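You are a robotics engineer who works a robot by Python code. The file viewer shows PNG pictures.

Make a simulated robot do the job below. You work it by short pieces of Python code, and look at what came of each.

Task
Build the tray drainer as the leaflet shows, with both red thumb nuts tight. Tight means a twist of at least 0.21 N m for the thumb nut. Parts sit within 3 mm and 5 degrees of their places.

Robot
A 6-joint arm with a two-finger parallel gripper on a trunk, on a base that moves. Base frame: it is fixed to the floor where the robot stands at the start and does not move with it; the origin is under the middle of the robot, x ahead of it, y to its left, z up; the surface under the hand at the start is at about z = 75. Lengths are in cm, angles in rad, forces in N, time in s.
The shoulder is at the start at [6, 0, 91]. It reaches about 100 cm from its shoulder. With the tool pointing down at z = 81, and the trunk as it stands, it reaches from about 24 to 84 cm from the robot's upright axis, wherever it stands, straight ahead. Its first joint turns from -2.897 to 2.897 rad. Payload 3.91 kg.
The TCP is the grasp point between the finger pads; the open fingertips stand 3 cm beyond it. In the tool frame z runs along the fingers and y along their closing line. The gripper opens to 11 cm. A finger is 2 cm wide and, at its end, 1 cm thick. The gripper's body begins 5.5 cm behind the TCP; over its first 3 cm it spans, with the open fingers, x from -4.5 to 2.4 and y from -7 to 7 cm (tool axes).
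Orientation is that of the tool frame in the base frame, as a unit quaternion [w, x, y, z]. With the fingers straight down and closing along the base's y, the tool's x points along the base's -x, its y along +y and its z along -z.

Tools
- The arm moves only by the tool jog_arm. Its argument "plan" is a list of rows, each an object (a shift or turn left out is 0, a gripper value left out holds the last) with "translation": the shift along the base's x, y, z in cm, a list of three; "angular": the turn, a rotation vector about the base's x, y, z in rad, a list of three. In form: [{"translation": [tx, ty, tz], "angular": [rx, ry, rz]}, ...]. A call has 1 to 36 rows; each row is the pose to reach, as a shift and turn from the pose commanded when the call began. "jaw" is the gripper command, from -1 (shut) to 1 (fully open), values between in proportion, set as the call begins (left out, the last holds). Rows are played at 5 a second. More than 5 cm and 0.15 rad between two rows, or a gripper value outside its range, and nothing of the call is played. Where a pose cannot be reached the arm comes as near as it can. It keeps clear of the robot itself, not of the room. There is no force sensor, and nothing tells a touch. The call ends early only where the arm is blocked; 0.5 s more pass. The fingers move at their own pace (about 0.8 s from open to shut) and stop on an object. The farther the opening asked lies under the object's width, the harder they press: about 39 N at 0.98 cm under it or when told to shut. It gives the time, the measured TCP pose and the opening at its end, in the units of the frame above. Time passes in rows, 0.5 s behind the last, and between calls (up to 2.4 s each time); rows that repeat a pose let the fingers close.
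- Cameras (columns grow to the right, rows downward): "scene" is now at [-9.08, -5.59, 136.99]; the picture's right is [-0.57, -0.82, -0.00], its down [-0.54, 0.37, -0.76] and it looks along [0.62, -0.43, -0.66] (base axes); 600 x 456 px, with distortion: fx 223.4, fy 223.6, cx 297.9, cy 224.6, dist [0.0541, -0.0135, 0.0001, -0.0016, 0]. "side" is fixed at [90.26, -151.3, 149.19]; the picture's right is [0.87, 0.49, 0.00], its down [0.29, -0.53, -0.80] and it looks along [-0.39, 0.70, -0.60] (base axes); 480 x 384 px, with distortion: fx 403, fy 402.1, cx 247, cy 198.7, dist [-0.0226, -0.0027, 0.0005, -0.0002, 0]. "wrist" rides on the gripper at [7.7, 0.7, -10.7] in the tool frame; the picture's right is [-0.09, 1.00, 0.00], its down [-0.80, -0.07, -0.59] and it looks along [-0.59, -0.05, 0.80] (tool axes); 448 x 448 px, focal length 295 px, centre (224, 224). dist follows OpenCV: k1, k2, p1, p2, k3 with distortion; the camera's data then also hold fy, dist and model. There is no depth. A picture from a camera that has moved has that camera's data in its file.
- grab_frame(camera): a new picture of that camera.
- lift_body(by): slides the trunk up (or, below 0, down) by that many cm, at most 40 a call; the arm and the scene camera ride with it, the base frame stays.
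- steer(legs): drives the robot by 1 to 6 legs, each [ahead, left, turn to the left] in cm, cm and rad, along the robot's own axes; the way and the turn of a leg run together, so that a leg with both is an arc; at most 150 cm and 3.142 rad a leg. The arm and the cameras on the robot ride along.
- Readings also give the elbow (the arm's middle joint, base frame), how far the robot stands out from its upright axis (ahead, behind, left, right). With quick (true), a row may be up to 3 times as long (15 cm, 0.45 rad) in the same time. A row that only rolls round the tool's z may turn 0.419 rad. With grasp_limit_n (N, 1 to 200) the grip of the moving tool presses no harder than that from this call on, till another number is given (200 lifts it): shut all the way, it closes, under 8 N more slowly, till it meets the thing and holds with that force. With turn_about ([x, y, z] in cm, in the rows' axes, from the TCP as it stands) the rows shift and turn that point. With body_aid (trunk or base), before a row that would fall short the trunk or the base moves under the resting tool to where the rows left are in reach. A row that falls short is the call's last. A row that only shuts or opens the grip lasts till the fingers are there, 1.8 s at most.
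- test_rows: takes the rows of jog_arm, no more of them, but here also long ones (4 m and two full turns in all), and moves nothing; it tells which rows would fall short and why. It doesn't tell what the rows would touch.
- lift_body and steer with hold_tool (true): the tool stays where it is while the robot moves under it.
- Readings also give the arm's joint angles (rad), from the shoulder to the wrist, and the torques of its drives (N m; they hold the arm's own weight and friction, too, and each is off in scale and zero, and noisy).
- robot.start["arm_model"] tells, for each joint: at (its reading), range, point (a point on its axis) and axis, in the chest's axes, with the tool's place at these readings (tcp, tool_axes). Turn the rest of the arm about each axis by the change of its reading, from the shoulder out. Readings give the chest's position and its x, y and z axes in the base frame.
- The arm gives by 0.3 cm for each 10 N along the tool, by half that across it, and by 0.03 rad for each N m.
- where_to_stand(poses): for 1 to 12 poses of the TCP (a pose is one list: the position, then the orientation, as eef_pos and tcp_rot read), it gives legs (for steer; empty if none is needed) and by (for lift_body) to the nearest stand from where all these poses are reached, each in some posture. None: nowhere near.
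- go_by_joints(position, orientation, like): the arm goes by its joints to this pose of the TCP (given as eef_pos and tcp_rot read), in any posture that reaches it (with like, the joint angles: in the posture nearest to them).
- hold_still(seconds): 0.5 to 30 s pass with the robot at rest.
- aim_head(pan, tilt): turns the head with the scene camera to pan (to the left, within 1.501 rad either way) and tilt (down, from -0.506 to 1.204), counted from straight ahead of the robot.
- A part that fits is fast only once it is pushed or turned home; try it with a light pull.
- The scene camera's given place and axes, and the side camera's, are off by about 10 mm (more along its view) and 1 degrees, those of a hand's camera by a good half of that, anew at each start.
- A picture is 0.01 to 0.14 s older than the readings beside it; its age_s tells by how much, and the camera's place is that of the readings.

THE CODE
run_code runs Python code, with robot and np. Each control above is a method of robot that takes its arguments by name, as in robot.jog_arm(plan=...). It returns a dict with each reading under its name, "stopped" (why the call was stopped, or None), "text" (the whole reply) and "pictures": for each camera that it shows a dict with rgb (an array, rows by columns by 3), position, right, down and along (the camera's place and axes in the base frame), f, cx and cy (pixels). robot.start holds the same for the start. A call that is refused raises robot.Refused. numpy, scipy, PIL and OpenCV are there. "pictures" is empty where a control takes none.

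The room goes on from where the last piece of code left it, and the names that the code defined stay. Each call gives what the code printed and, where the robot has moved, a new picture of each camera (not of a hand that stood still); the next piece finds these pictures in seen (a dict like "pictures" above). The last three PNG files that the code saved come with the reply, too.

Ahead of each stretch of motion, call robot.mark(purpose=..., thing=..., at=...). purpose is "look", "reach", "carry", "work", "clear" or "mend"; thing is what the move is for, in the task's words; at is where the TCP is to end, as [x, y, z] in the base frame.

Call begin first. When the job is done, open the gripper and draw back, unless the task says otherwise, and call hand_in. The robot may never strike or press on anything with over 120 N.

Request:
begin()

```text
The code runs in /workdir/runs/start0.
time_s: 0.0
eef_pos: [39.39, -30.79, 106.88]
tcp_rot: [-0.001, 0.001, 1.0, 0.0]
finger_gap: 11.0
joint angles: [0.6, 0.323, 0.0, 1.274, 0.0, 1.545, -0.6]
joint torques: [0.94, -15.01, 0.58, -8.56, -0.98, 0.4, 0.09]
elbow: [13.67, -5.15, 133.47]
trunk travel left (down, up): [-32.5, 21.5]
robot x, y, heading: [-0.25, 0.0, 0.002]
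stands out: [47.5, 28.0, 28.0, 37.8]
chest position: [-0.0, -0.05, 90.95]
chest axes: [[1.0, 0.0, -0.0005], [0.0, 1.0, 0.0008], [0.0005, -0.0008, 1.0]]
head pan, tilt: [-0.609, 0.714]
at 0 s; pictures: scene, wrist, side
```

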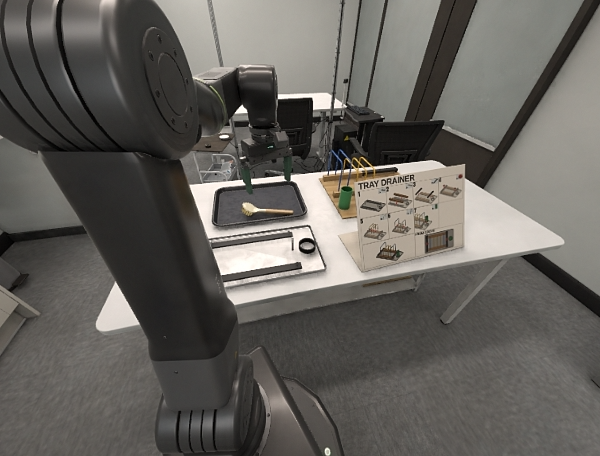

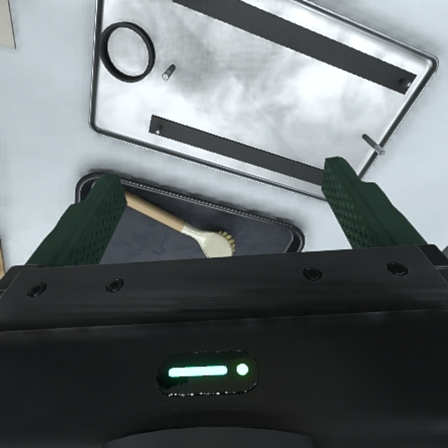

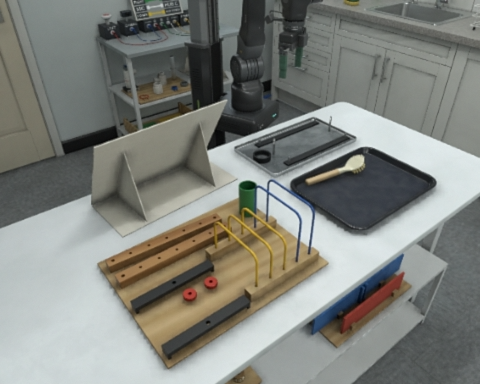

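```python
import numpy as np, cv2
from PIL import Image
print(robot.start.keys())
print(robot.start['arm_model'])
for k,v in robot.start['pictures'].items():
    print(k,{a:(b if a!='rgb' else b.shape) for a,b in v.items()})
P=robot.start['pictures']
def crop(p,x0,y0,x1,y1,s,name):
    im=Image.fromarray(p['rgb'] if isinstance(p,dict) else p).crop((x0,y0,x1,y1))
    im=im.resize((int((x1-x0)*s),int((y1-y0)*s)),Image.LANCZOS); im.save(name)
crop(P['scene'],335,150,485,285,7,'a.png')
crop(P['side'],80,160,340,380,4,'b.png')
crop(P['scene'],190,140,400,300,5,'c.png')
```

```text
dict_keys(['stopped', 'text', 'time_s', 'eef_pos', 'tcp_rot', 'finger_gap', 'joint angles', 'joint torques', 'elbow', 'trunk travel left (down, up)', 'robot x, y, heading', 'stands out', 'chest position', 'chest axes', 'head pan, tilt', 'pictures', 'arm_model'])
{'at': [0.60127, 0.32289, 0.0, 1.27461, -0.00017, 1.54409, -0.60127], 'range': [[-2.86234, 2.86234], [-1.46608, 2.05949], [0.0, 0.0], [0.03491, 2.6529], [-2.86234, 2.86234], [-2.00713, 2.00713], [-3.00197, 3.00197]], 'point': [[5.96, 0.06, -17.99], [5.96, 0.07, 0.01], [9.33, -2.23, 12.25], [13.28, -4.93, 42.39], [22.67, -11.37, 37.09], [39.16, -30.58, 36.46], [39.17, -30.59, 29.46]], 'axis': [[0.0005, -0.0008, -1.0], [0.5657, 0.8246, -0.0004], [0.0, 0.0, 0.0], [0.5657, 0.8246, -0.0004], [0.8244, -0.5655, -0.0258], [0.5657, 0.8246, -0.0005], [0.0004, -0.0009, -1.0]], 'slides': [False, False, False, False, False, False, False], 'tcp': [39.17, -30.6, 15.96], 'tool_axes': [[-1.0, 0.0, -0.0004], [0.0, 1.0, -0.0009], [0.0004, -0.0009, -1.0]]}
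scene {'position': array([ -9.08,  -5.59, 136.99]), 'right': array([-5.718e-01, -8.204e-01, -4.000e-04]), 'down': array([-0.5374,  0.3749, -0.7554]), 'along': array([ 0.6199, -0.4317, -0.6552]), 'f': 223.4, 'cx': 297.9, 'cy': 224.6, 'fy': 223.6, 'dist': array([ 0.0541, -0.0135,  0.0001, -0.0016,  0.    ]), 'model': 'radial', 'age_s': 0.042, 'rgb': (456, 600, 3)}
wrist {'position': array([ 31.52, -30.07, 117.61]), 'right': array([ 0.0883,  0.9961, -0.    ]), 'down': array([ 0.802, -0.071,  0.593]), 'along': array([ 0.5907, -0.0523, -0.8052]), 'f': 295.3, 'cx': 224.0, 'cy': 224.0, 'age_s': 0.028, 'rgb': (448, 448, 3)}
side {'position': array([  90.26, -151.3 ,  149.19]), 'right': array([0.8735, 0.4867, 0.    ]), 'down': array([ 0.2931, -0.526 , -0.7984]), 'along': array([-0.3886,  0.6974, -0.6022]), 'f': 403.0, 'cx': 247.0, 'cy': 198.7, 'fy': 402.1, 'dist': array([-0.0226, -0.0027,  0.0005, -0.0002,  0.    ]), 'model': 'radial', 'age_s': 0.082, 'rgb': (384, 480, 3)}
at 0 s; pictures: a.png, b.png, c.png
```

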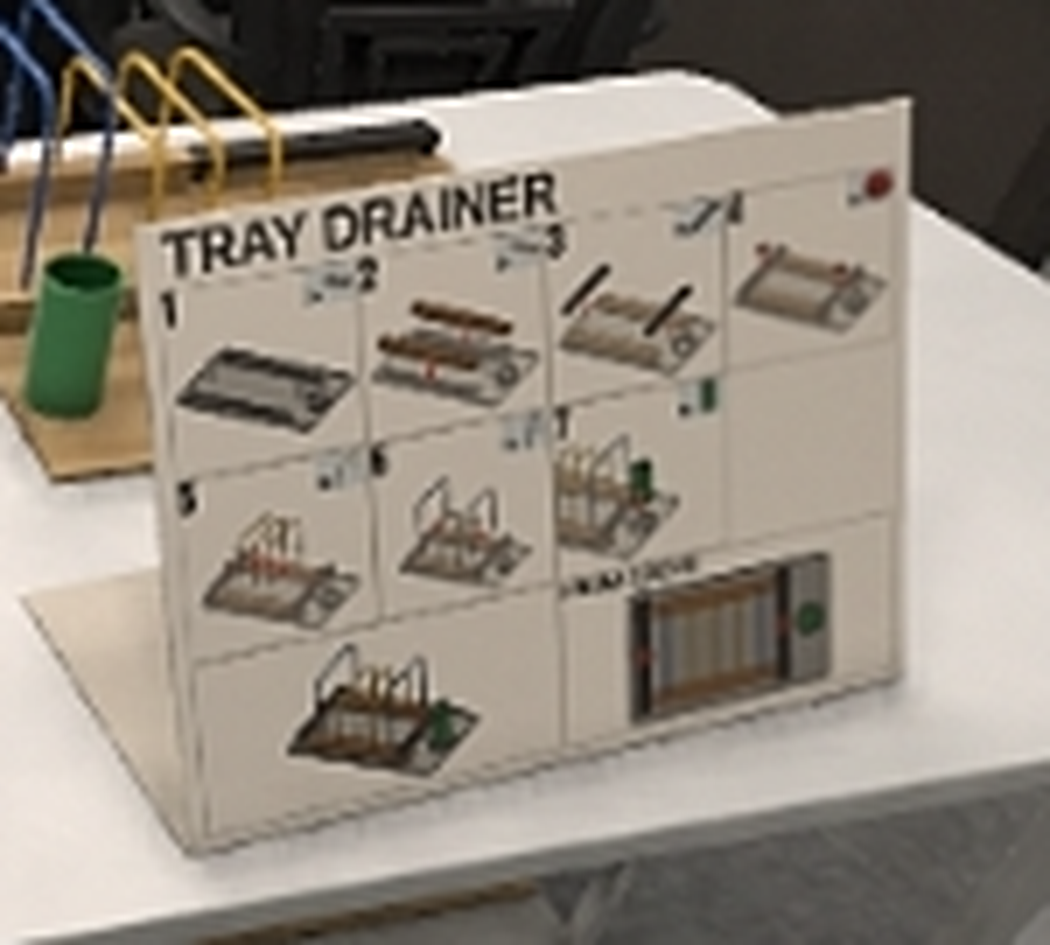

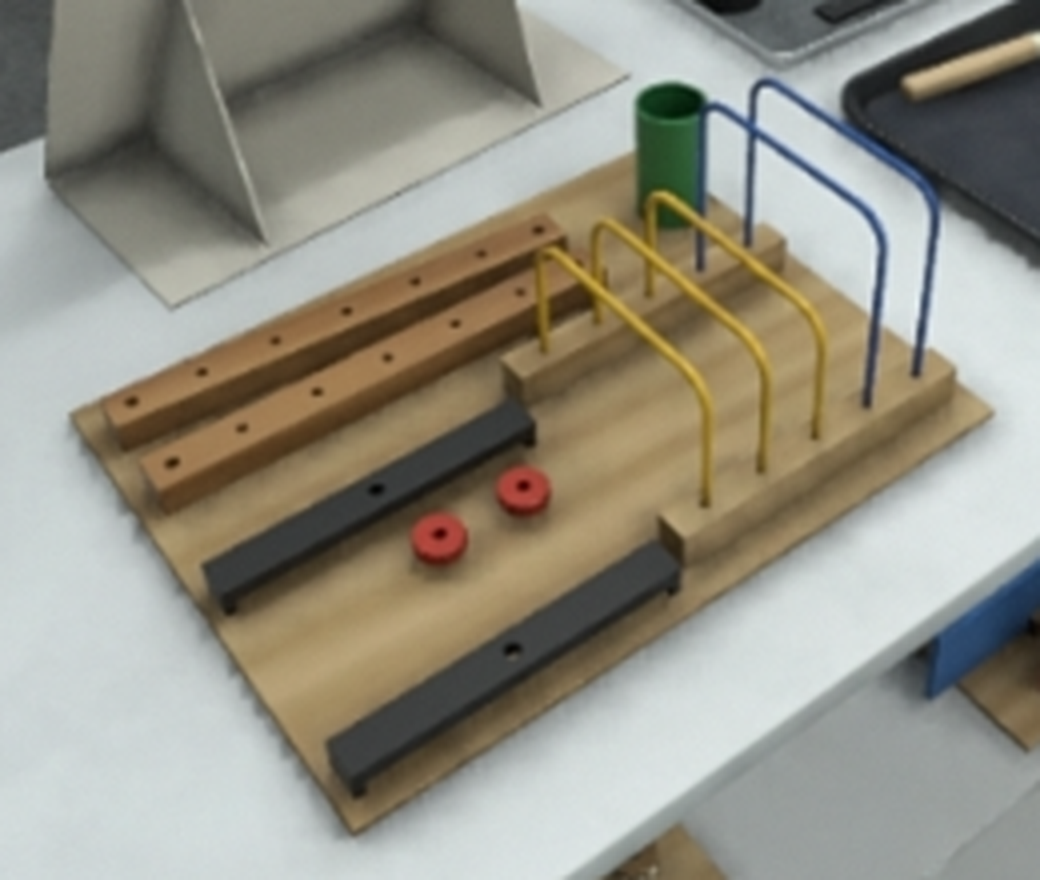

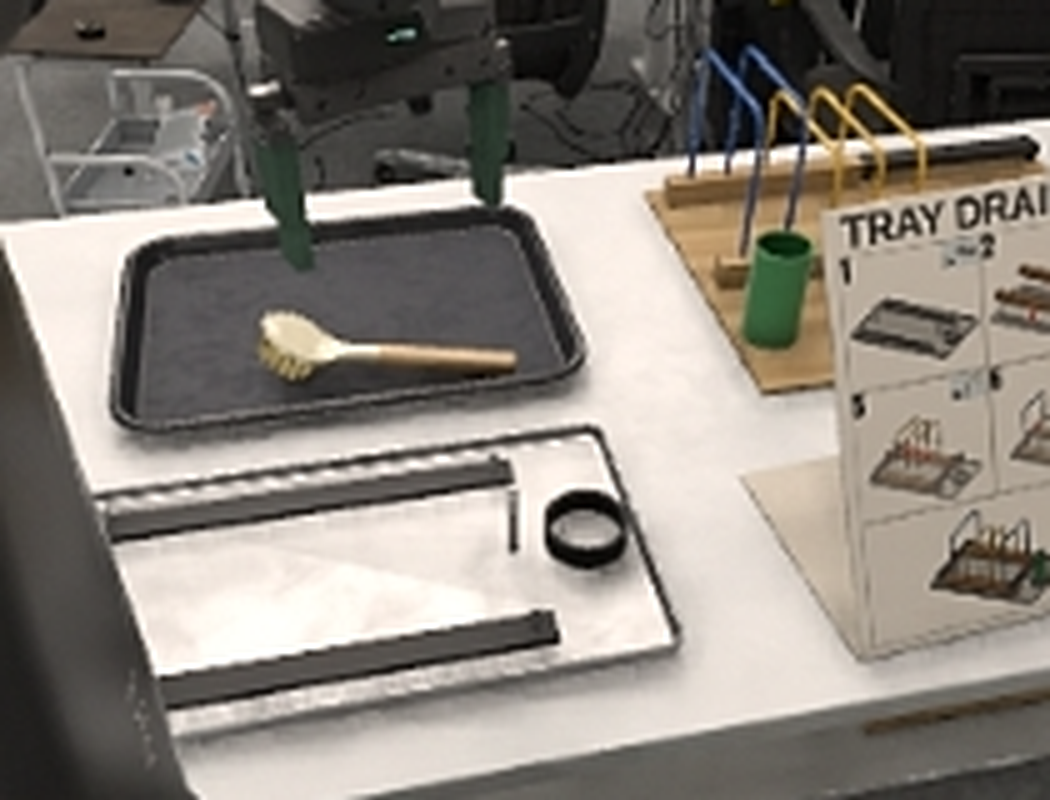

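```python
from scipy.spatial.transform import Rotation as Rot
np.set_printoptions(precision=3,suppress=True,linewidth=150)
def K_of(p): return np.array([[p['f'],0,p['cx']],[0,p.get('fy',p['f']),p['cy']],[0,0,1.]])
def Rc(p): return np.stack([p['right'],p['down'],p['along']],1)
def ray(p,u,v):
    d=p.get('dist',np.zeros(5))
    x=cv2.undistortPoints(np.array([[[u,v]]],float),K_of(p),np.array(d,float))[0,0]
    r=Rc(p)@np.array([x[0],x[1],1.]); return r/np.linalg.norm(r)
def bp(p,u,v,z):
    r=ray(p,u,v); o=np.array(p['position']); return o+r*(z-o[2])/r[2]
def proj(p,X):
    X=np.atleast_2d(np.array(X,float)); c=(X-p['position'])@Rc(p)
    uv,_=cv2.projectPoints(c,np.zeros(3),np.zeros(3),K_of(p),np.array(p.get('dist',np.zeros(5)),float))
    return uv[:,0]
def tri(obs):
    A=np.zeros((3,3));b=np.zeros(3)
    for p,u,v in obs:
        r=ray(p,u,v);M=np.eye(3)-np.outer(r,r);A+=M;b+=M@p['position']
    X=np.linalg.solve(A,b)
    return X,[np.linalg.norm(np.cross(X-p['position'],ray(p,u,v))) for p,u,v in obs]
sc,sd,wr=P['scene'],P['side'],P['wrist']
print('table corners scene',[bp(sc,u,v,75) for u,v in [(97,328),(565,243),(437,160),(190,184)]])
print('leaflet', [bp(sc,u,v,75) for u,v in [(362,272),(464,247),(338,235)]], [bp(sd,u,v,75) for u,v in [(92,205),(123,237),(238,179)]])
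print('tray',[bp(wr,u,v,76) for u,v in [(90,128),(438,60),(362,207)]],[bp(sc,u,v,76) for u,v in [(325,269),(309,225)]])
print('ring',bp(wr,128,52,77),bp(sc,307,245,77),bp(sd,262,155,77))
print('studs',bp(wr,165,77,75.5),bp(wr,363,136,75.5),bp(sd,273,156,75.5),bp(sd,329,131,75.5))
print('pins',[bp(wr,u,v,76) for u,v in [(160,128),(404,82)]])
print('board',[bp(sd,u,v,75.5) for u,v in [(97,263),(168,368),(328,263),(240,197)]])
print('cup',bp(sd,248,212,75.5),bp(sc,344,206,75.5),tri([(sd,248,185),(sc,346.5,188.5)]))
print('nuts',bp(sd,190,294,77),bp(sd,211,282,77))
print('rails',[bp(sd,u,v,77.5) for u,v in [(113,260.5),(215,217.5),(123,276),(226,226)]])
print('bars',[bp(sd,u,v,77.5) for u,v in [(174,282),(208,322.5)]])
```

```text
table corners scene [array([45.651, 22.064, 75.   ]), array([ -15.86 , -122.027,   75.   ]), array([  50.275, -151.568,   75.   ]), array([108.755, -18.539,  75.   ])]
leaflet [array([ 17.054, -50.257,  75.   ]), array([  3.77 , -89.894,  75.   ]), array([ 35.135, -56.001,  75.   ])] [array([  3.233, -90.786,  75.   ]), array([ 21.363, -96.929,  75.   ]), array([ 34.596, -57.448,  75.   ])]
tray [array([ 43.607, -50.134,  76.   ]), array([39.196, -4.067, 76.   ]), array([60.561, -9.383, 76.   ])] [array([ 24.582, -40.204,  76.   ]), array([ 45.775, -49.416,  76.   ])]
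ring [ 34.868 -41.886  77.   ] [ 36.287 -41.291  77.   ] [ 35.921 -43.066  77.   ]
studs [ 38.172 -38.335  75.5  ] [ 48.385 -11.298  75.5  ] [ 38.506 -39.533  75.5  ] [ 49.281 -11.744  75.5  ]
pins [array([ 44.48 , -40.289,  76.   ]), array([41.399, -7.592, 76.   ])]
board [array([  22.87 , -107.781,   75.5  ]), array([  56.023, -121.57 ,   75.5  ]), array([ 73.52 , -79.515,  75.5  ]), array([ 40.42 , -66.246,  75.5  ])]
cup [ 46.096 -71.444  75.5  ] [ 47.652 -71.157  75.5  ] (array([ 46.678, -70.928,  85.181]), [np.float64(0.7880376466734152), np.float64(0.788037646673399)])
nuts [  49.886 -105.374   77.   ] [  52.091 -100.069   77.   ]
rails [array([  27.518, -106.411,   77.5  ]), array([ 40.459, -80.212,  77.5  ]), array([  33.215, -109.02 ,   77.5  ]), array([ 45.021, -81.803,  77.5  ])]
bars [array([  44.859, -104.614,   77.5  ]), array([  57.91 , -110.071,   77.5  ])]
at 0 s; pictures: none, as the robot has not moved
```

```python
def grab(cam,n=1):
    ps=[robot.grab_frame(camera=cam)['pictures'][cam] for i in range(n)]
    p=dict(ps[-1]); p['rgb']=np.clip(np.mean([q['rgb'].astype(float) for q in ps],0)+.5,0,255).astype(np.uint8); return p
r=robot.grab_frame(camera='scene'); print(r.keys(), r['text'])
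sc0=grab('scene',4); sd0=grab('side',4); wr0=grab('wrist',4)
crop(sc0,80,220,600,456,2.5,'a.png')
crop(sd0,160,0,480,240,4,'b.png')
crop(wr0,60,0,448,260,3,'c.png')
```

```text
dict_keys(['stopped', 'text', 'taken', 'pictures']) taken
at 0 s; pictures: a.png, b.png, c.png
```

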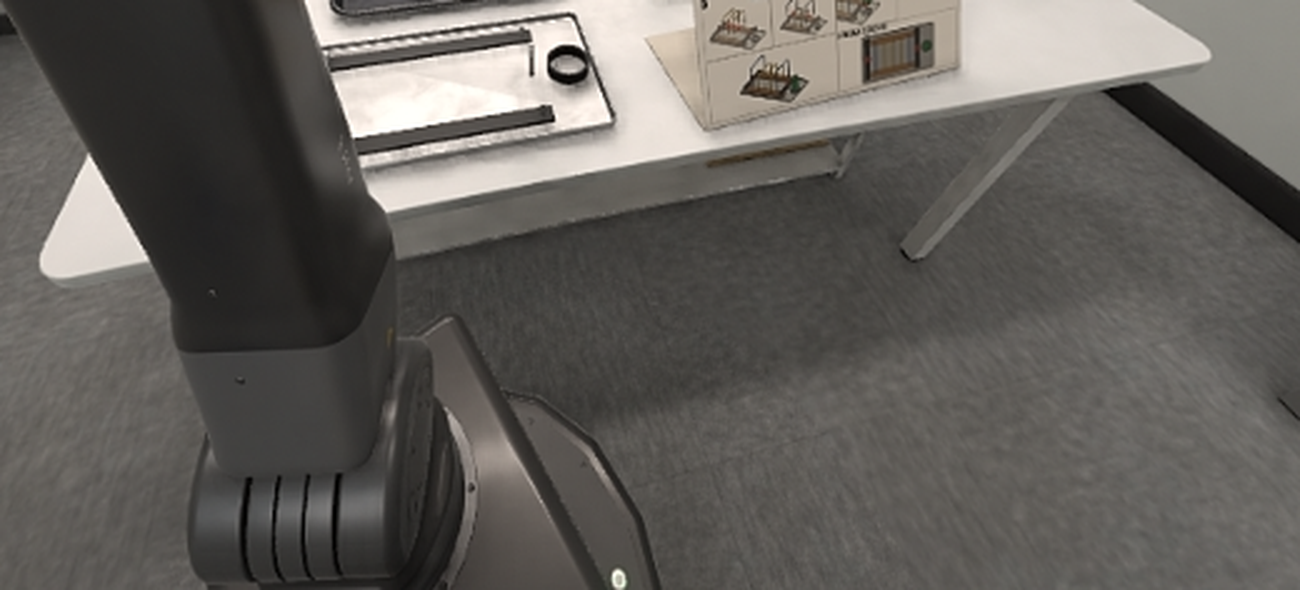

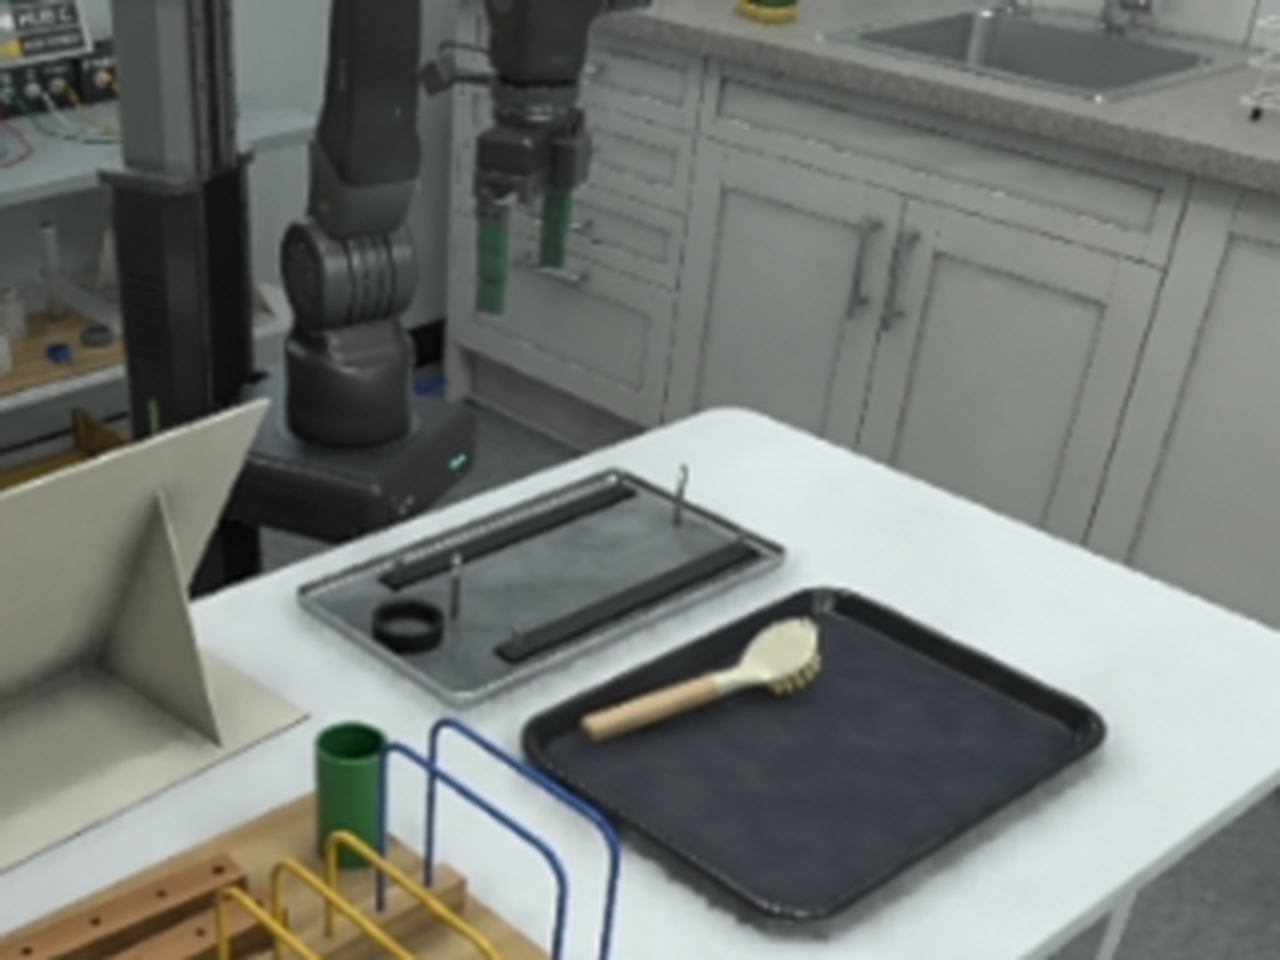

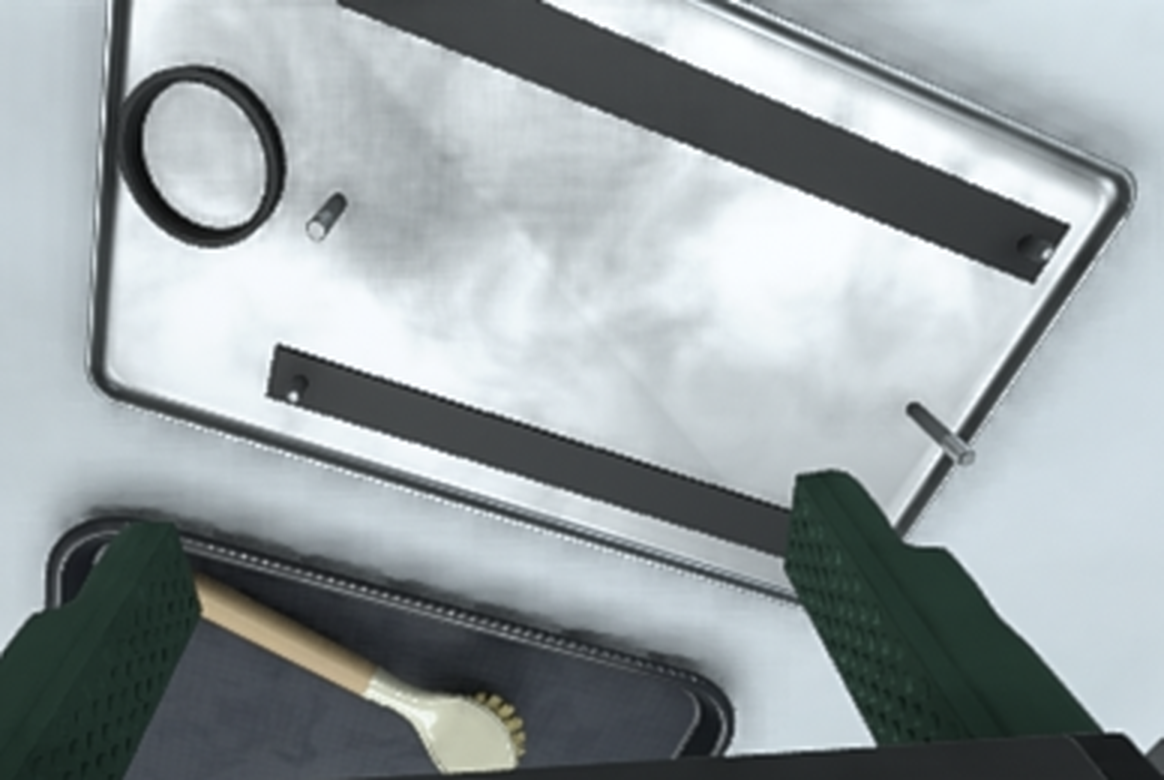

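```python
a=-0.403
U=np.array([np.cos(a),np.sin(a),0]);V=np.array([-np.sin(a),np.cos(a),0]);Z=np.array([0,0,1.])
def uv(X): X=np.array(X); return np.array([X@U,X@V,X[2]])
def xy(u,v,z): return u*U+v*V+z*Z
for n,o in dict(topL=[(sc,354.5,182.3),(sd,226.7,99.8)],topR=[(sc,465,164),(sd,93,146)],botR=[(sc,464,247),(sd,92,205)],baseL=[(sc,338,235),(sd,237.5,179)],
   platFR=[(sc,261.5,346),(sd,255,120)],studR=[(wr,165.5,77),(sd,274,138.5)],studL=[(wr,382,152),(sd,331,116)]).items():
    X,e=tri(o);print(n,X,uv(X),np.round(e,2))
print('leg',uv(bp(sc,445,323,0)),'shelf leg',uv(bp(sc,415,291,0)), [uv(bp(sc,300,311,z)) for z in (0,10,20)])
print('base',[bp(sc,u,v,z) for u,v in [(295,378),(318,397),(336,430)] for z in (25,)])
crop(sd0,170,0,320,170,7,'a.png')
# rectify leaflet
src=np.float32([[354.5,182.3],[465,164],[464,247],[362.3,272.3]]);dst=np.float32([[0,0],[1260,0],[1260,890],[0,890]])
Image.fromarray(cv2.warpPerspective(sc0['rgb'],cv2.getPerspectiveTransform(src,dst),(1260,890),flags=cv2.INTER_LANCZOS4)).save('b.png')
crop(sd0,200,230,480,384,4,'c.png')
```

```text
topL [ 30.734 -55.532 101.055] [ 50.05  -39.03  101.055] [0.62 0.62]
topR [ 17.754 -95.482 101.226] [ 53.778 -80.871 101.226] [0.66 0.66]
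botR [  3.549 -90.605  74.815] [ 38.798 -81.955  74.815] [0.41 0.41]
baseL [ 34.728 -56.607  74.676] [ 54.147 -38.453  74.676] [0.71 0.71]
platFR [ 16.61  -11.78   72.516] [19.899 -4.323 72.516] [0.16 0.16]
studR [ 37.383 -37.148  81.057] [ 48.957 -19.511  81.057] [0.09 0.09]
studL [ 48.75  -10.76   81.199] [49.064  9.221 81.199] [0.29 0.29]
leg [  40.413 -110.22     0.   ] shelf leg [  63.655 -105.713    0.   ] [array([ 65.124, -24.933,   0.   ]), array([ 59.921, -23.748,  10.   ]), array([ 54.717, -22.564,  20.   ])]
base [array([ 16.547, -21.985,  25.   ]), array([  6.089, -25.993,  25.   ]), array([ -5.032, -25.455,  25.   ])]
at 0 s; pictures: a.png, b.png, c.png
```

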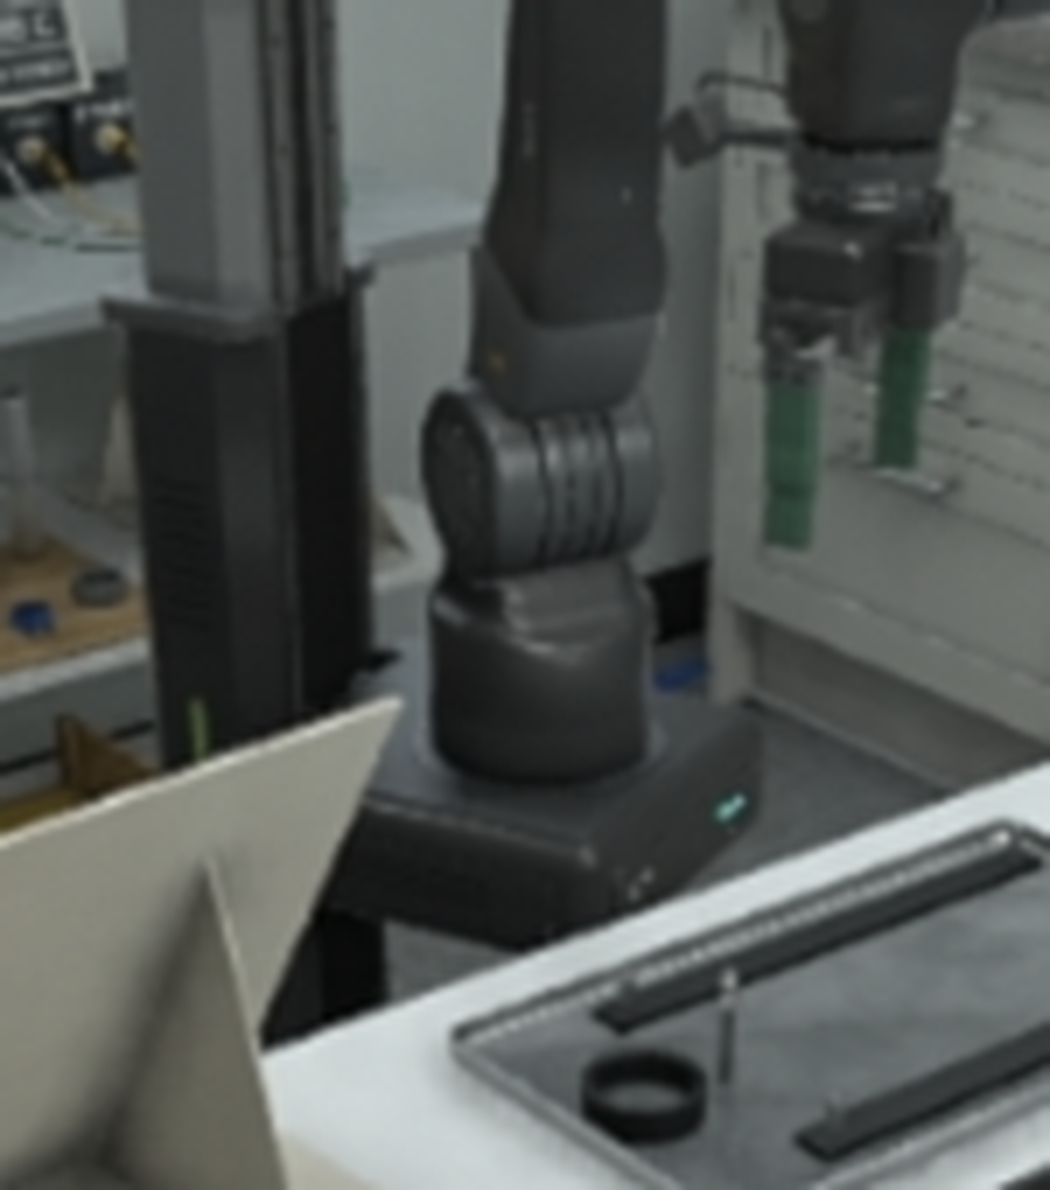

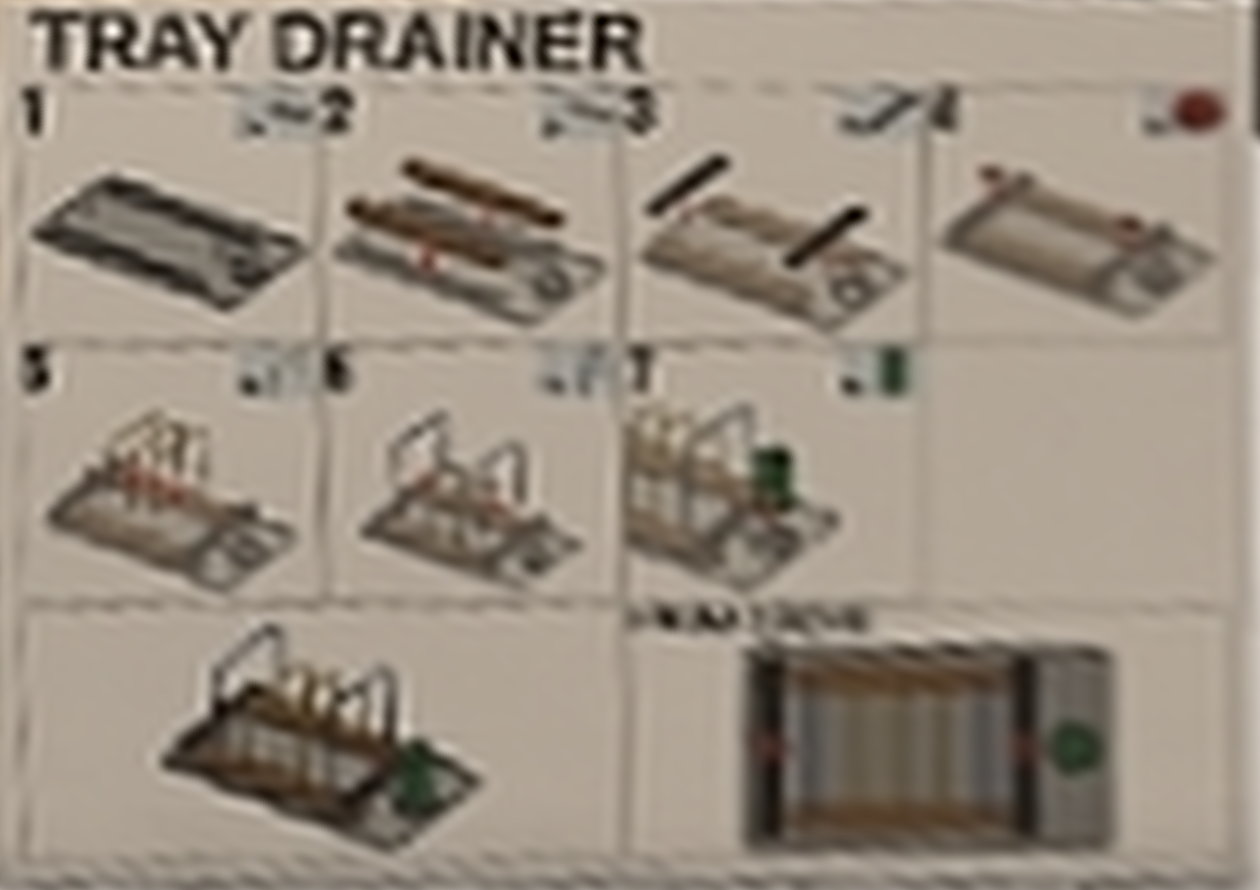

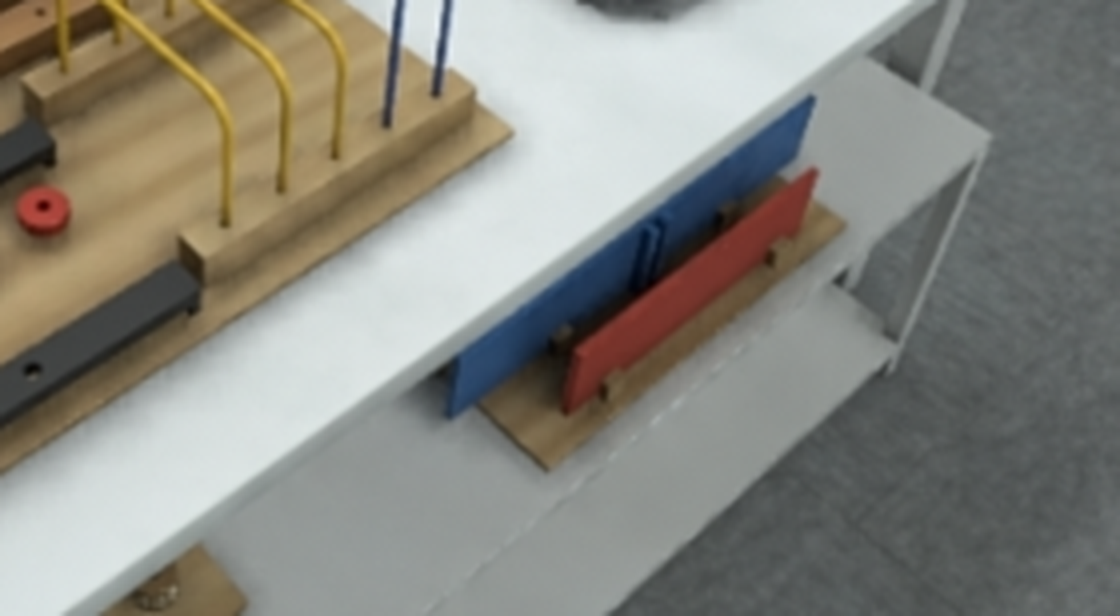

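```python
from scipy.optimize import least_squares
AM=robot.start['arm_model']; q0=np.array(AM['at']); PT=np.array(AM['point']); AX=np.array(AM['axis'],float)
def fk(q):
    R=np.eye(3);t=np.zeros(3);pts=[]
    for i in range(7):
        pts.append(R@PT[i]+t)
        if i==2: continue
        Ri=Rot.from_rotvec(AX[i]/np.linalg.norm(AX[i])*(q[i]-q0[i])).as_matrix()
        t=t+R@(PT[i]-Ri@PT[i]);R=R@Ri
    return R@np.array(AM['tcp'])+t,R@np.array(AM['tool_axes']).T,np.array(pts)
R0=np.diag([-1.,1,-1])
def Rz(a): return Rot.from_rotvec([0,0,a]).as_matrix()
def ik(pos,R,chest,Rch,qi=None):
    pl=Rch.T@(pos-chest);Rl=Rch.T@R
    if qi is None:
        b=np.arctan2(pl[1],pl[0]-6); ps=np.arctan2(-Rl[1,0],-Rl[0,0])
        qi=np.array([-b,.8,0,1.2,0,1.1,(b-ps+np.pi)%(2*np.pi)-np.pi])
    def f(q):
        p,Rr,_=fk(q);return np.r_[p-pl,30*Rot.from_matrix(Rr@Rl.T).as_rotvec(),q[2]]
    s=least_squares(f,qi);return s.x,np.linalg.norm(s.fun)
# leaflet sample points
L0,L1,L2,L3=xy(36,-39,75),xy(38.8,-82,75),xy(53.8,-80.9,101.2),xy(50,-39,101.2)
LP=np.array([(L0*(1-s)+L1*s)*(1-t)+(L3*(1-s)+L2*s)*t for s in np.linspace(0,1,22) for t in np.linspace(0,1,16)])
def segd(A,B,Pn):
    d=B-A;t=np.clip((Pn-A)@d/(d@d),0,1);return np.linalg.norm(Pn-A-t[:,None]*d,axis=1).min()
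def clear(q,chest,Rch):
    p,R,pts=fk(q);w=pts@Rch.T+chest;tp=Rch@p+chest;Rw=Rch@R
    d=(w[2]-w[1])/np.linalg.norm(w[2]-w[1]);e=w[1]+43*d
    f=(w[5]-w[4])/np.linalg.norm(w[5]-w[4])
    return np.round([segd(w[1],e,LP),segd(w[5]-36.5*f,w[5],LP),segd(w[5],tp,LP),np.linalg.norm(LP-(tp+Rw@[8.5,.7,-11]),axis=1).min()],1)
ch=xy(20,-53,112.4);Rch=Rz(a)
for n,(u,v,z,ps) in dict(rail1=(67,-71,79,np.pi/2),rail2=(73,-71,79,np.pi/2),bar1=(82.4,-79,79,-np.pi/2),bar2=(96.5,-78.4,79,-np.pi/2),bar2b=(96.5,-78.4,79,np.pi/2),nut=(87,-77,79,0),hoop=(88,-60,88,0),cup=(71,-47,85,0),
    railN=(42,-5,79,np.pi/2),railF=(56,-5,79,np.pi/2),barL=(49,9.2,81,0),barR=(49,-19.5,81,0),ring=(49,-25.5,85,0)).items():
    q,e=ik(xy(u,v,z),Rz(a+ps)@R0,ch,Rch);print(n,q,round(e,3),clear(q,ch,Rch))
print(robot.where_to_stand(poses=[list(xy(u,v,z))+list(np.roll(Rot.from_matrix(Rz(a+ps)@R0).as_quat(),1)) for u,v,z,ps in [(96.5,-78.4,79,np.pi/2),(49,9.2,81,0),(67,-71,79,np.pi/2),(42,-5,79,np.pi/2)]])['text'])
```

```text
rail1 [ 0.269  1.137  0.     1.66   0.002  0.345 -1.842] 0.0 [21.2 13.3 14.2 16.5]
rail2 [ 0.237  1.173  0.     1.487  0.001  0.483 -1.809] 0.0 [20.5 18.  20.1 21.7]
bar1 [ 0.328  1.303 -0.     1.062  0.001  0.778  1.242] 0.0 [18.  21.9 28.7 32.1]
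bar2 [0.26  1.574 0.    0.371 0.001 1.197 1.311] 0.0 [11.2 18.8 42.8 45.6]
bar2b [ 0.259  1.574  0.     0.371  0.001  1.197 -1.831] 0.0 [11.2 18.8 42.8 43.9]
nut [ 0.276  1.356  0.     0.914  0.001  0.872 -0.277] 0.0 [16.7 22.9 33.5 27.4]
hoop [ 0.009  1.143  0.     1.1    0.001  0.899 -0.01 ] 0.0 [20.7 28.5 35.9 27.6]
cup [-0.275  0.997  0.     1.683  0.002  0.462  0.273] 0.0 [23.2 19.8 20.2 12.9]
railN [-1.377  1.173  0.     1.482  0.001  0.486 -0.195] 0.0 [27.2 32.8 34.  25.6]
railF [-1.126  1.231 -0.     1.276  0.001  0.634 -0.446] 0.0 [24.1 29.5 34.6 27.4]
barL [-1.314  1.329  0.     0.901  0.001  0.91   1.313] 0.0 [25.1 36.2 48.2 49.1]
barR [-1.128  1.067 -0.     1.803  0.003  0.271  1.125] 0.0 [26.1 19.4 19.5 20.6]
ring [-1.054  0.944 -0.     1.967  0.004  0.23   1.051] 0.0 [26.7 14.2 13.5 15.4]
legs: [[7.5, -60.0, 0.0]]
by: -10.0
at 0 s; pictures: scene, wrist, side
```

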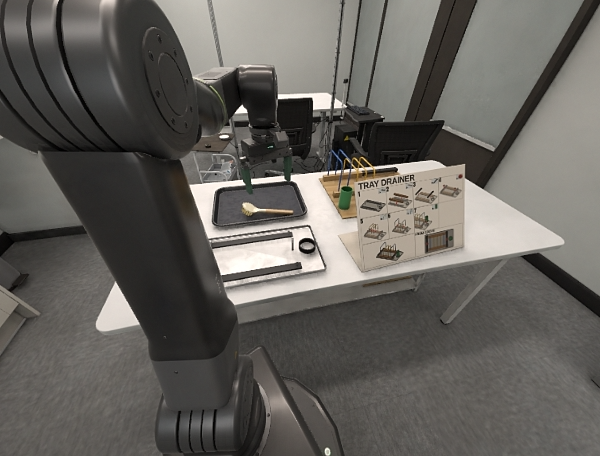

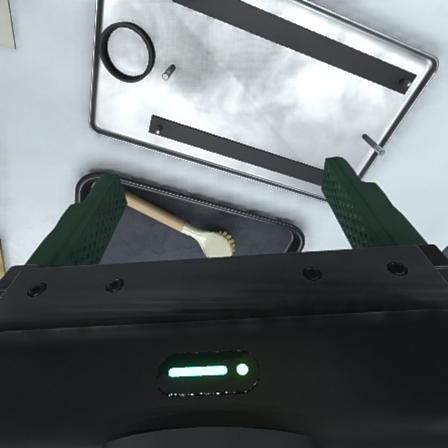

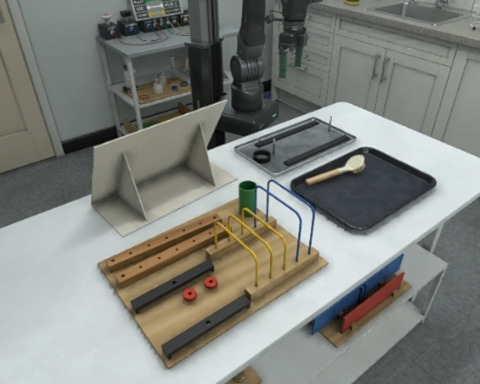

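```python
print('thing at right',bp(sc,593,380,0),bp(sc,593,380,20))
def leg_to(cur,tgt):
    th=tgt[2]-cur[2];d=(Rz(-cur[2])@np.r_[np.array(tgt[:2])-cur[:2],0])[:2]
    if abs(th)>1e-6:
        Vm=np.array([[np.sin(th),-(1-np.cos(th))],[1-np.cos(th),np.sin(th)]])/th; d=np.linalg.solve(Vm,d)
    return [float(d[0]),float(d[1]),float(th)]
def show(r):
    print({k:r[k] for k in ['stopped','time_s','eef_pos','tcp_rot','finger_gap','joint angles','joint torques','trunk travel left (down, up)','robot x, y, heading','chest position']})
robot.mark(purpose='reach',thing='wooden rail',at=[float(x) for x in xy(60,-87,128)])
r=robot.lift_body(by=21.0);show(r)
r=robot.steer(legs=[leg_to(np.array(r['robot x, y, heading']),np.r_[xy(2,-30,0)[:2],-0.38])]);show(r)
w1=grab('wrist',4);s1=grab('scene',4)
crop(w1,0,0,448,280,3,'a.png')
```

```text
thing at right [ -63.206 -150.006    0.   ] [ -55.304 -128.921   20.   ]
{'stopped': None, 'time_s': 3.1, 'eef_pos': [39.35, -30.81, 127.8], 'tcp_rot': [-0.002, 0.001, 1.0, 0.001], 'finger_gap': 11.0, 'joint angles': [0.602, 0.323, 0.0, 1.271, 0.0, 1.55, -0.602], 'joint torques': [0.97, -15.53, 0.51, -8.92, -1.01, 0.48, 0.09], 'trunk travel left (down, up)': [-53.5, 0.5], 'robot x, y, heading': [-0.25, 0.0, 0.002], 'chest position': [-0.02, -0.13, 111.74]}
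{'stopped': None, 'time_s': 5.4, 'eef_pos': [14.82, -71.63, 127.92], 'tcp_rot': [-0.001, 0.192, 0.981, 0.001], 'finger_gap': 11.0, 'joint angles': [0.602, 0.323, 0.0, 1.269, 0.0, 1.55, -0.602], 'joint torques': [0.87, -14.87, 0.61, -8.75, -0.95, 0.44, 0.09], 'trunk travel left (down, up)': [-53.3, 0.7], 'robot x, y, heading': [-9.99, -28.34, -0.39], 'chest position': [-9.89, -28.2, 111.76]}
at 5 s; pictures: scene, wrist, side, a.png
```

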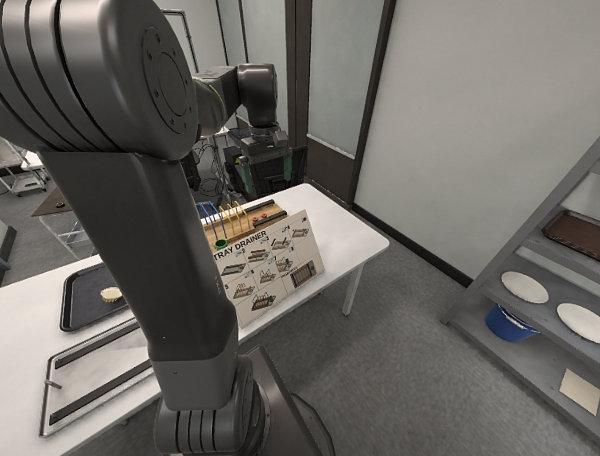

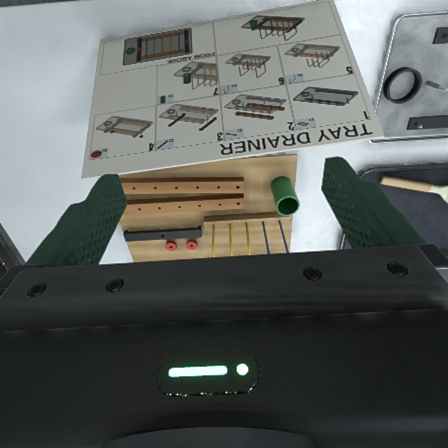

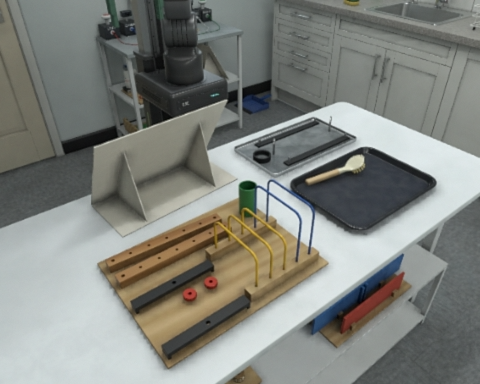

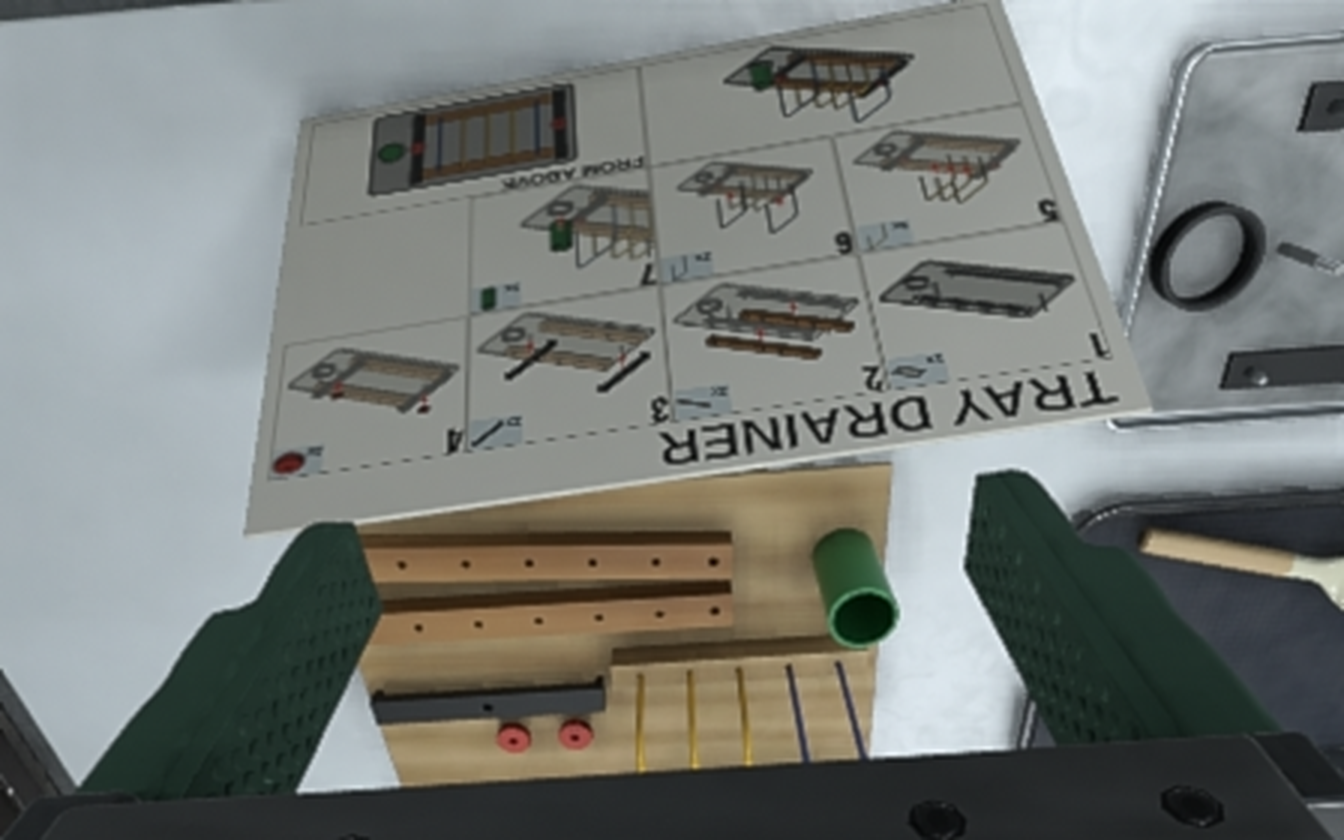

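```python
src=np.float32([[384,136.3],[81.5,177.5],[100,39.5],[332,-1.5]]);dst=np.float32([[0,0],[1400,0],[1400,990],[0,990]])
Image.fromarray(cv2.convertScaleAbs(cv2.warpPerspective(w1['rgb'],cv2.getPerspectiveTransform(src,dst),(1400,990),flags=cv2.INTER_LANCZOS4),alpha=1.5)).save('a.png')
sd1=grab('side',4);crop(sd1,100,0,280,150,6,'b.png')
for n,o in dict(topL=[(sc,354.5,182.3),(sd,226.7,99.8),(w1,384,136.3)],topR=[(sc,465,164),(sd,93,146),(w1,81.5,177.5)],botR=[(sc,464,247),(sd,92,205),(w1,100,39.5)],botL=[(sc,362.3,272.3),(w1,332,-1.5)]).items():
    X,e=tri(o);print(n,X,uv(X),np.round(e,2))
rb=np.array(r['robot x, y, heading'])
for loc in [(17,-12,93.5),(17,12,93.5),(17,12,85),(17,-12,85),(17,-12,82)]:
    print(loc,proj(sd,np.r_[rb[:2],0]+Rz(rb[2])@loc))
```

```text
topL [ 30.287 -55.316 100.873] [ 49.554 -39.006 100.873] [0.95 0.36 0.62]
topR [ 16.892 -94.91  101.024] [ 52.76  -80.682 101.024] [1.19 0.47 0.85]
botR [  2.834 -90.354  74.752] [ 38.042 -82.004  74.752] [1.   0.18 0.98]
botL [ 16.22  -50.555  74.735] [ 34.747 -40.144  74.735] [0.79 0.79]
(17, -12, 93.5) [[171.734  93.716]]
(17, 12, 93.5) [[226.712  78.348]]
(17, 12, 85) [[227.355  99.305]]
(17, -12, 85) [[174.31  115.857]]
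(17, -12, 82) [[175.179 123.317]]
at 5 s; pictures: a.png, b.png
```

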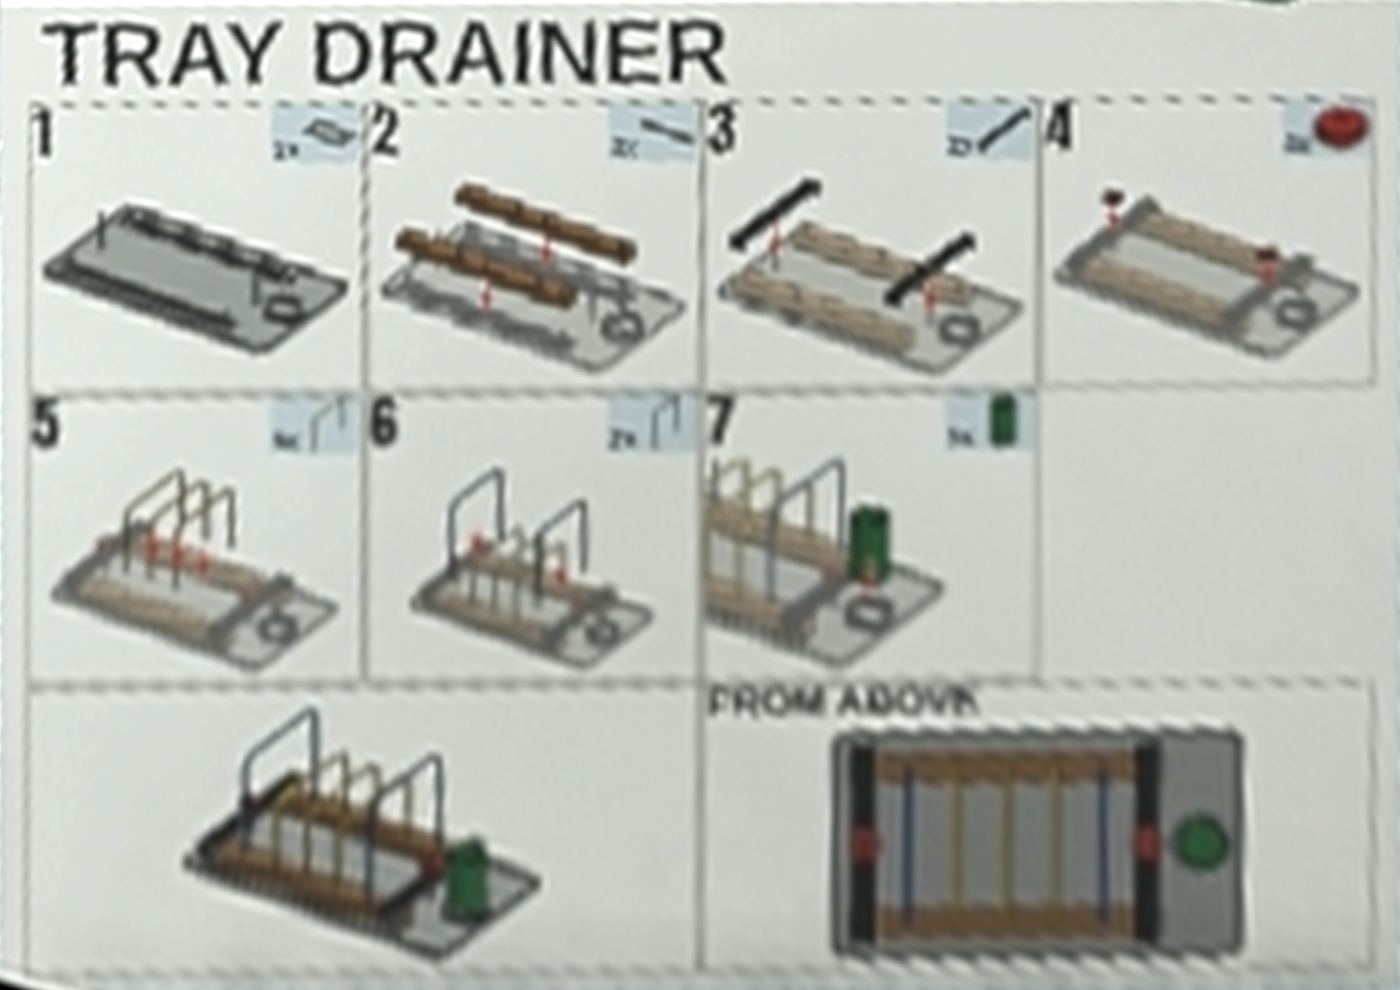

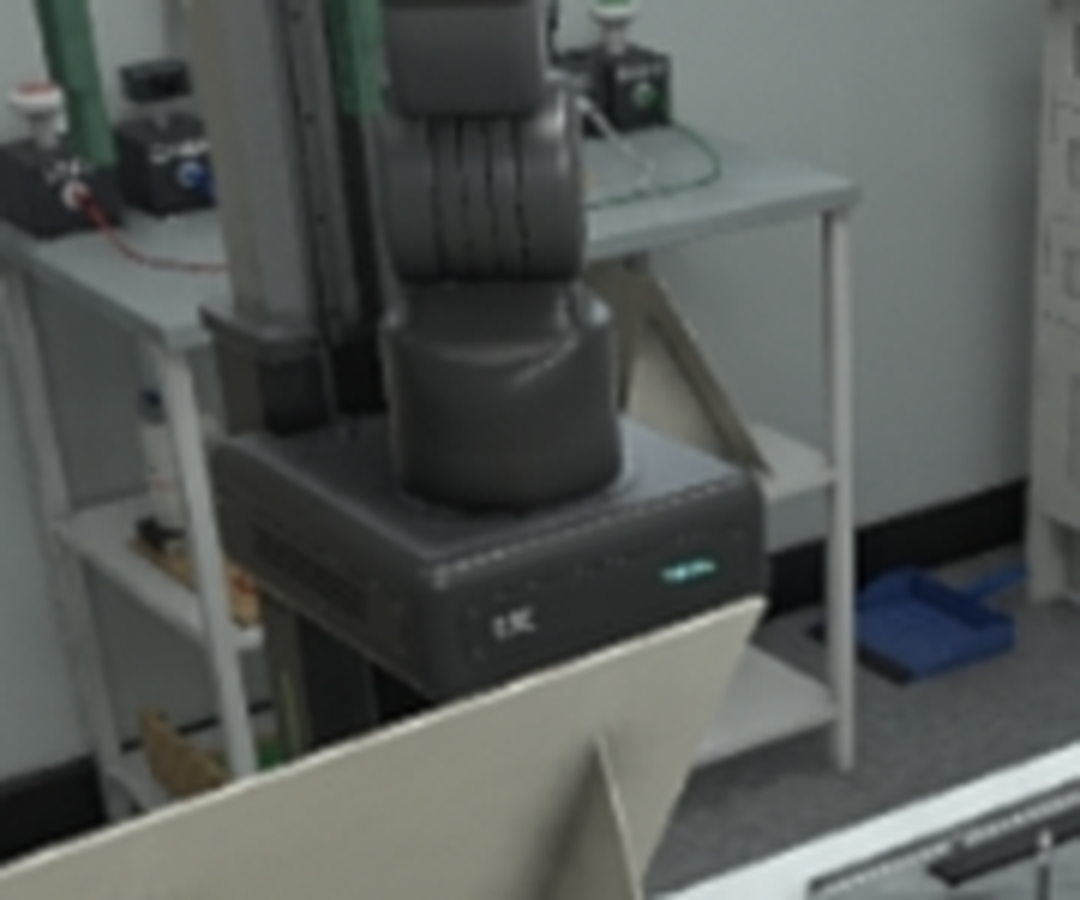

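```python
r=robot.steer(legs=[leg_to(np.array(r['robot x, y, heading']),np.r_[xy(20.3,-55.5,0)[:2],-0.33])]);show(r)
r=robot.aim_head(pan=0.4,tilt=0.95);show(r)
print(uv(r['eef_pos']),uv(r['chest position']))
```

```text
{'stopped': None, 'time_s': 7.8, 'eef_pos': [24.4, -100.27, 127.79], 'tcp_rot': [0.0, 0.163, 0.987, 0.001], 'finger_gap': 11.0, 'joint angles': [0.602, 0.323, 0.0, 1.269, 0.0, 1.55, -0.602], 'joint torques': [1.08, -14.88, 0.62, -8.61, -0.96, 0.43, 0.08], 'trunk travel left (down, up)': [-53.3, 0.7], 'robot x, y, heading': [-3.06, -58.49, -0.325], 'chest position': [-2.73, -58.63, 111.86]}
{'stopped': None, 'time_s': 9.5, 'eef_pos': [24.4, -100.24, 127.8], 'tcp_rot': [0.0, 0.163, 0.987, 0.001], 'finger_gap': 11.0, 'joint angles': [0.602, 0.323, 0.0, 1.269, 0.0, 1.55, -0.602], 'joint torques': [1.05, -15.12, 0.56, -8.53, -0.96, 0.44, 0.05], 'trunk travel left (down, up)': [-53.3, 0.7], 'robot x, y, heading': [-3.05, -58.5, -0.325], 'chest position': [-2.73, -58.62, 111.86]}
[ 61.757 -82.64  127.8  ] [ 20.478 -54.995 111.86 ]
at 10 s; pictures: scene, wrist, side
```

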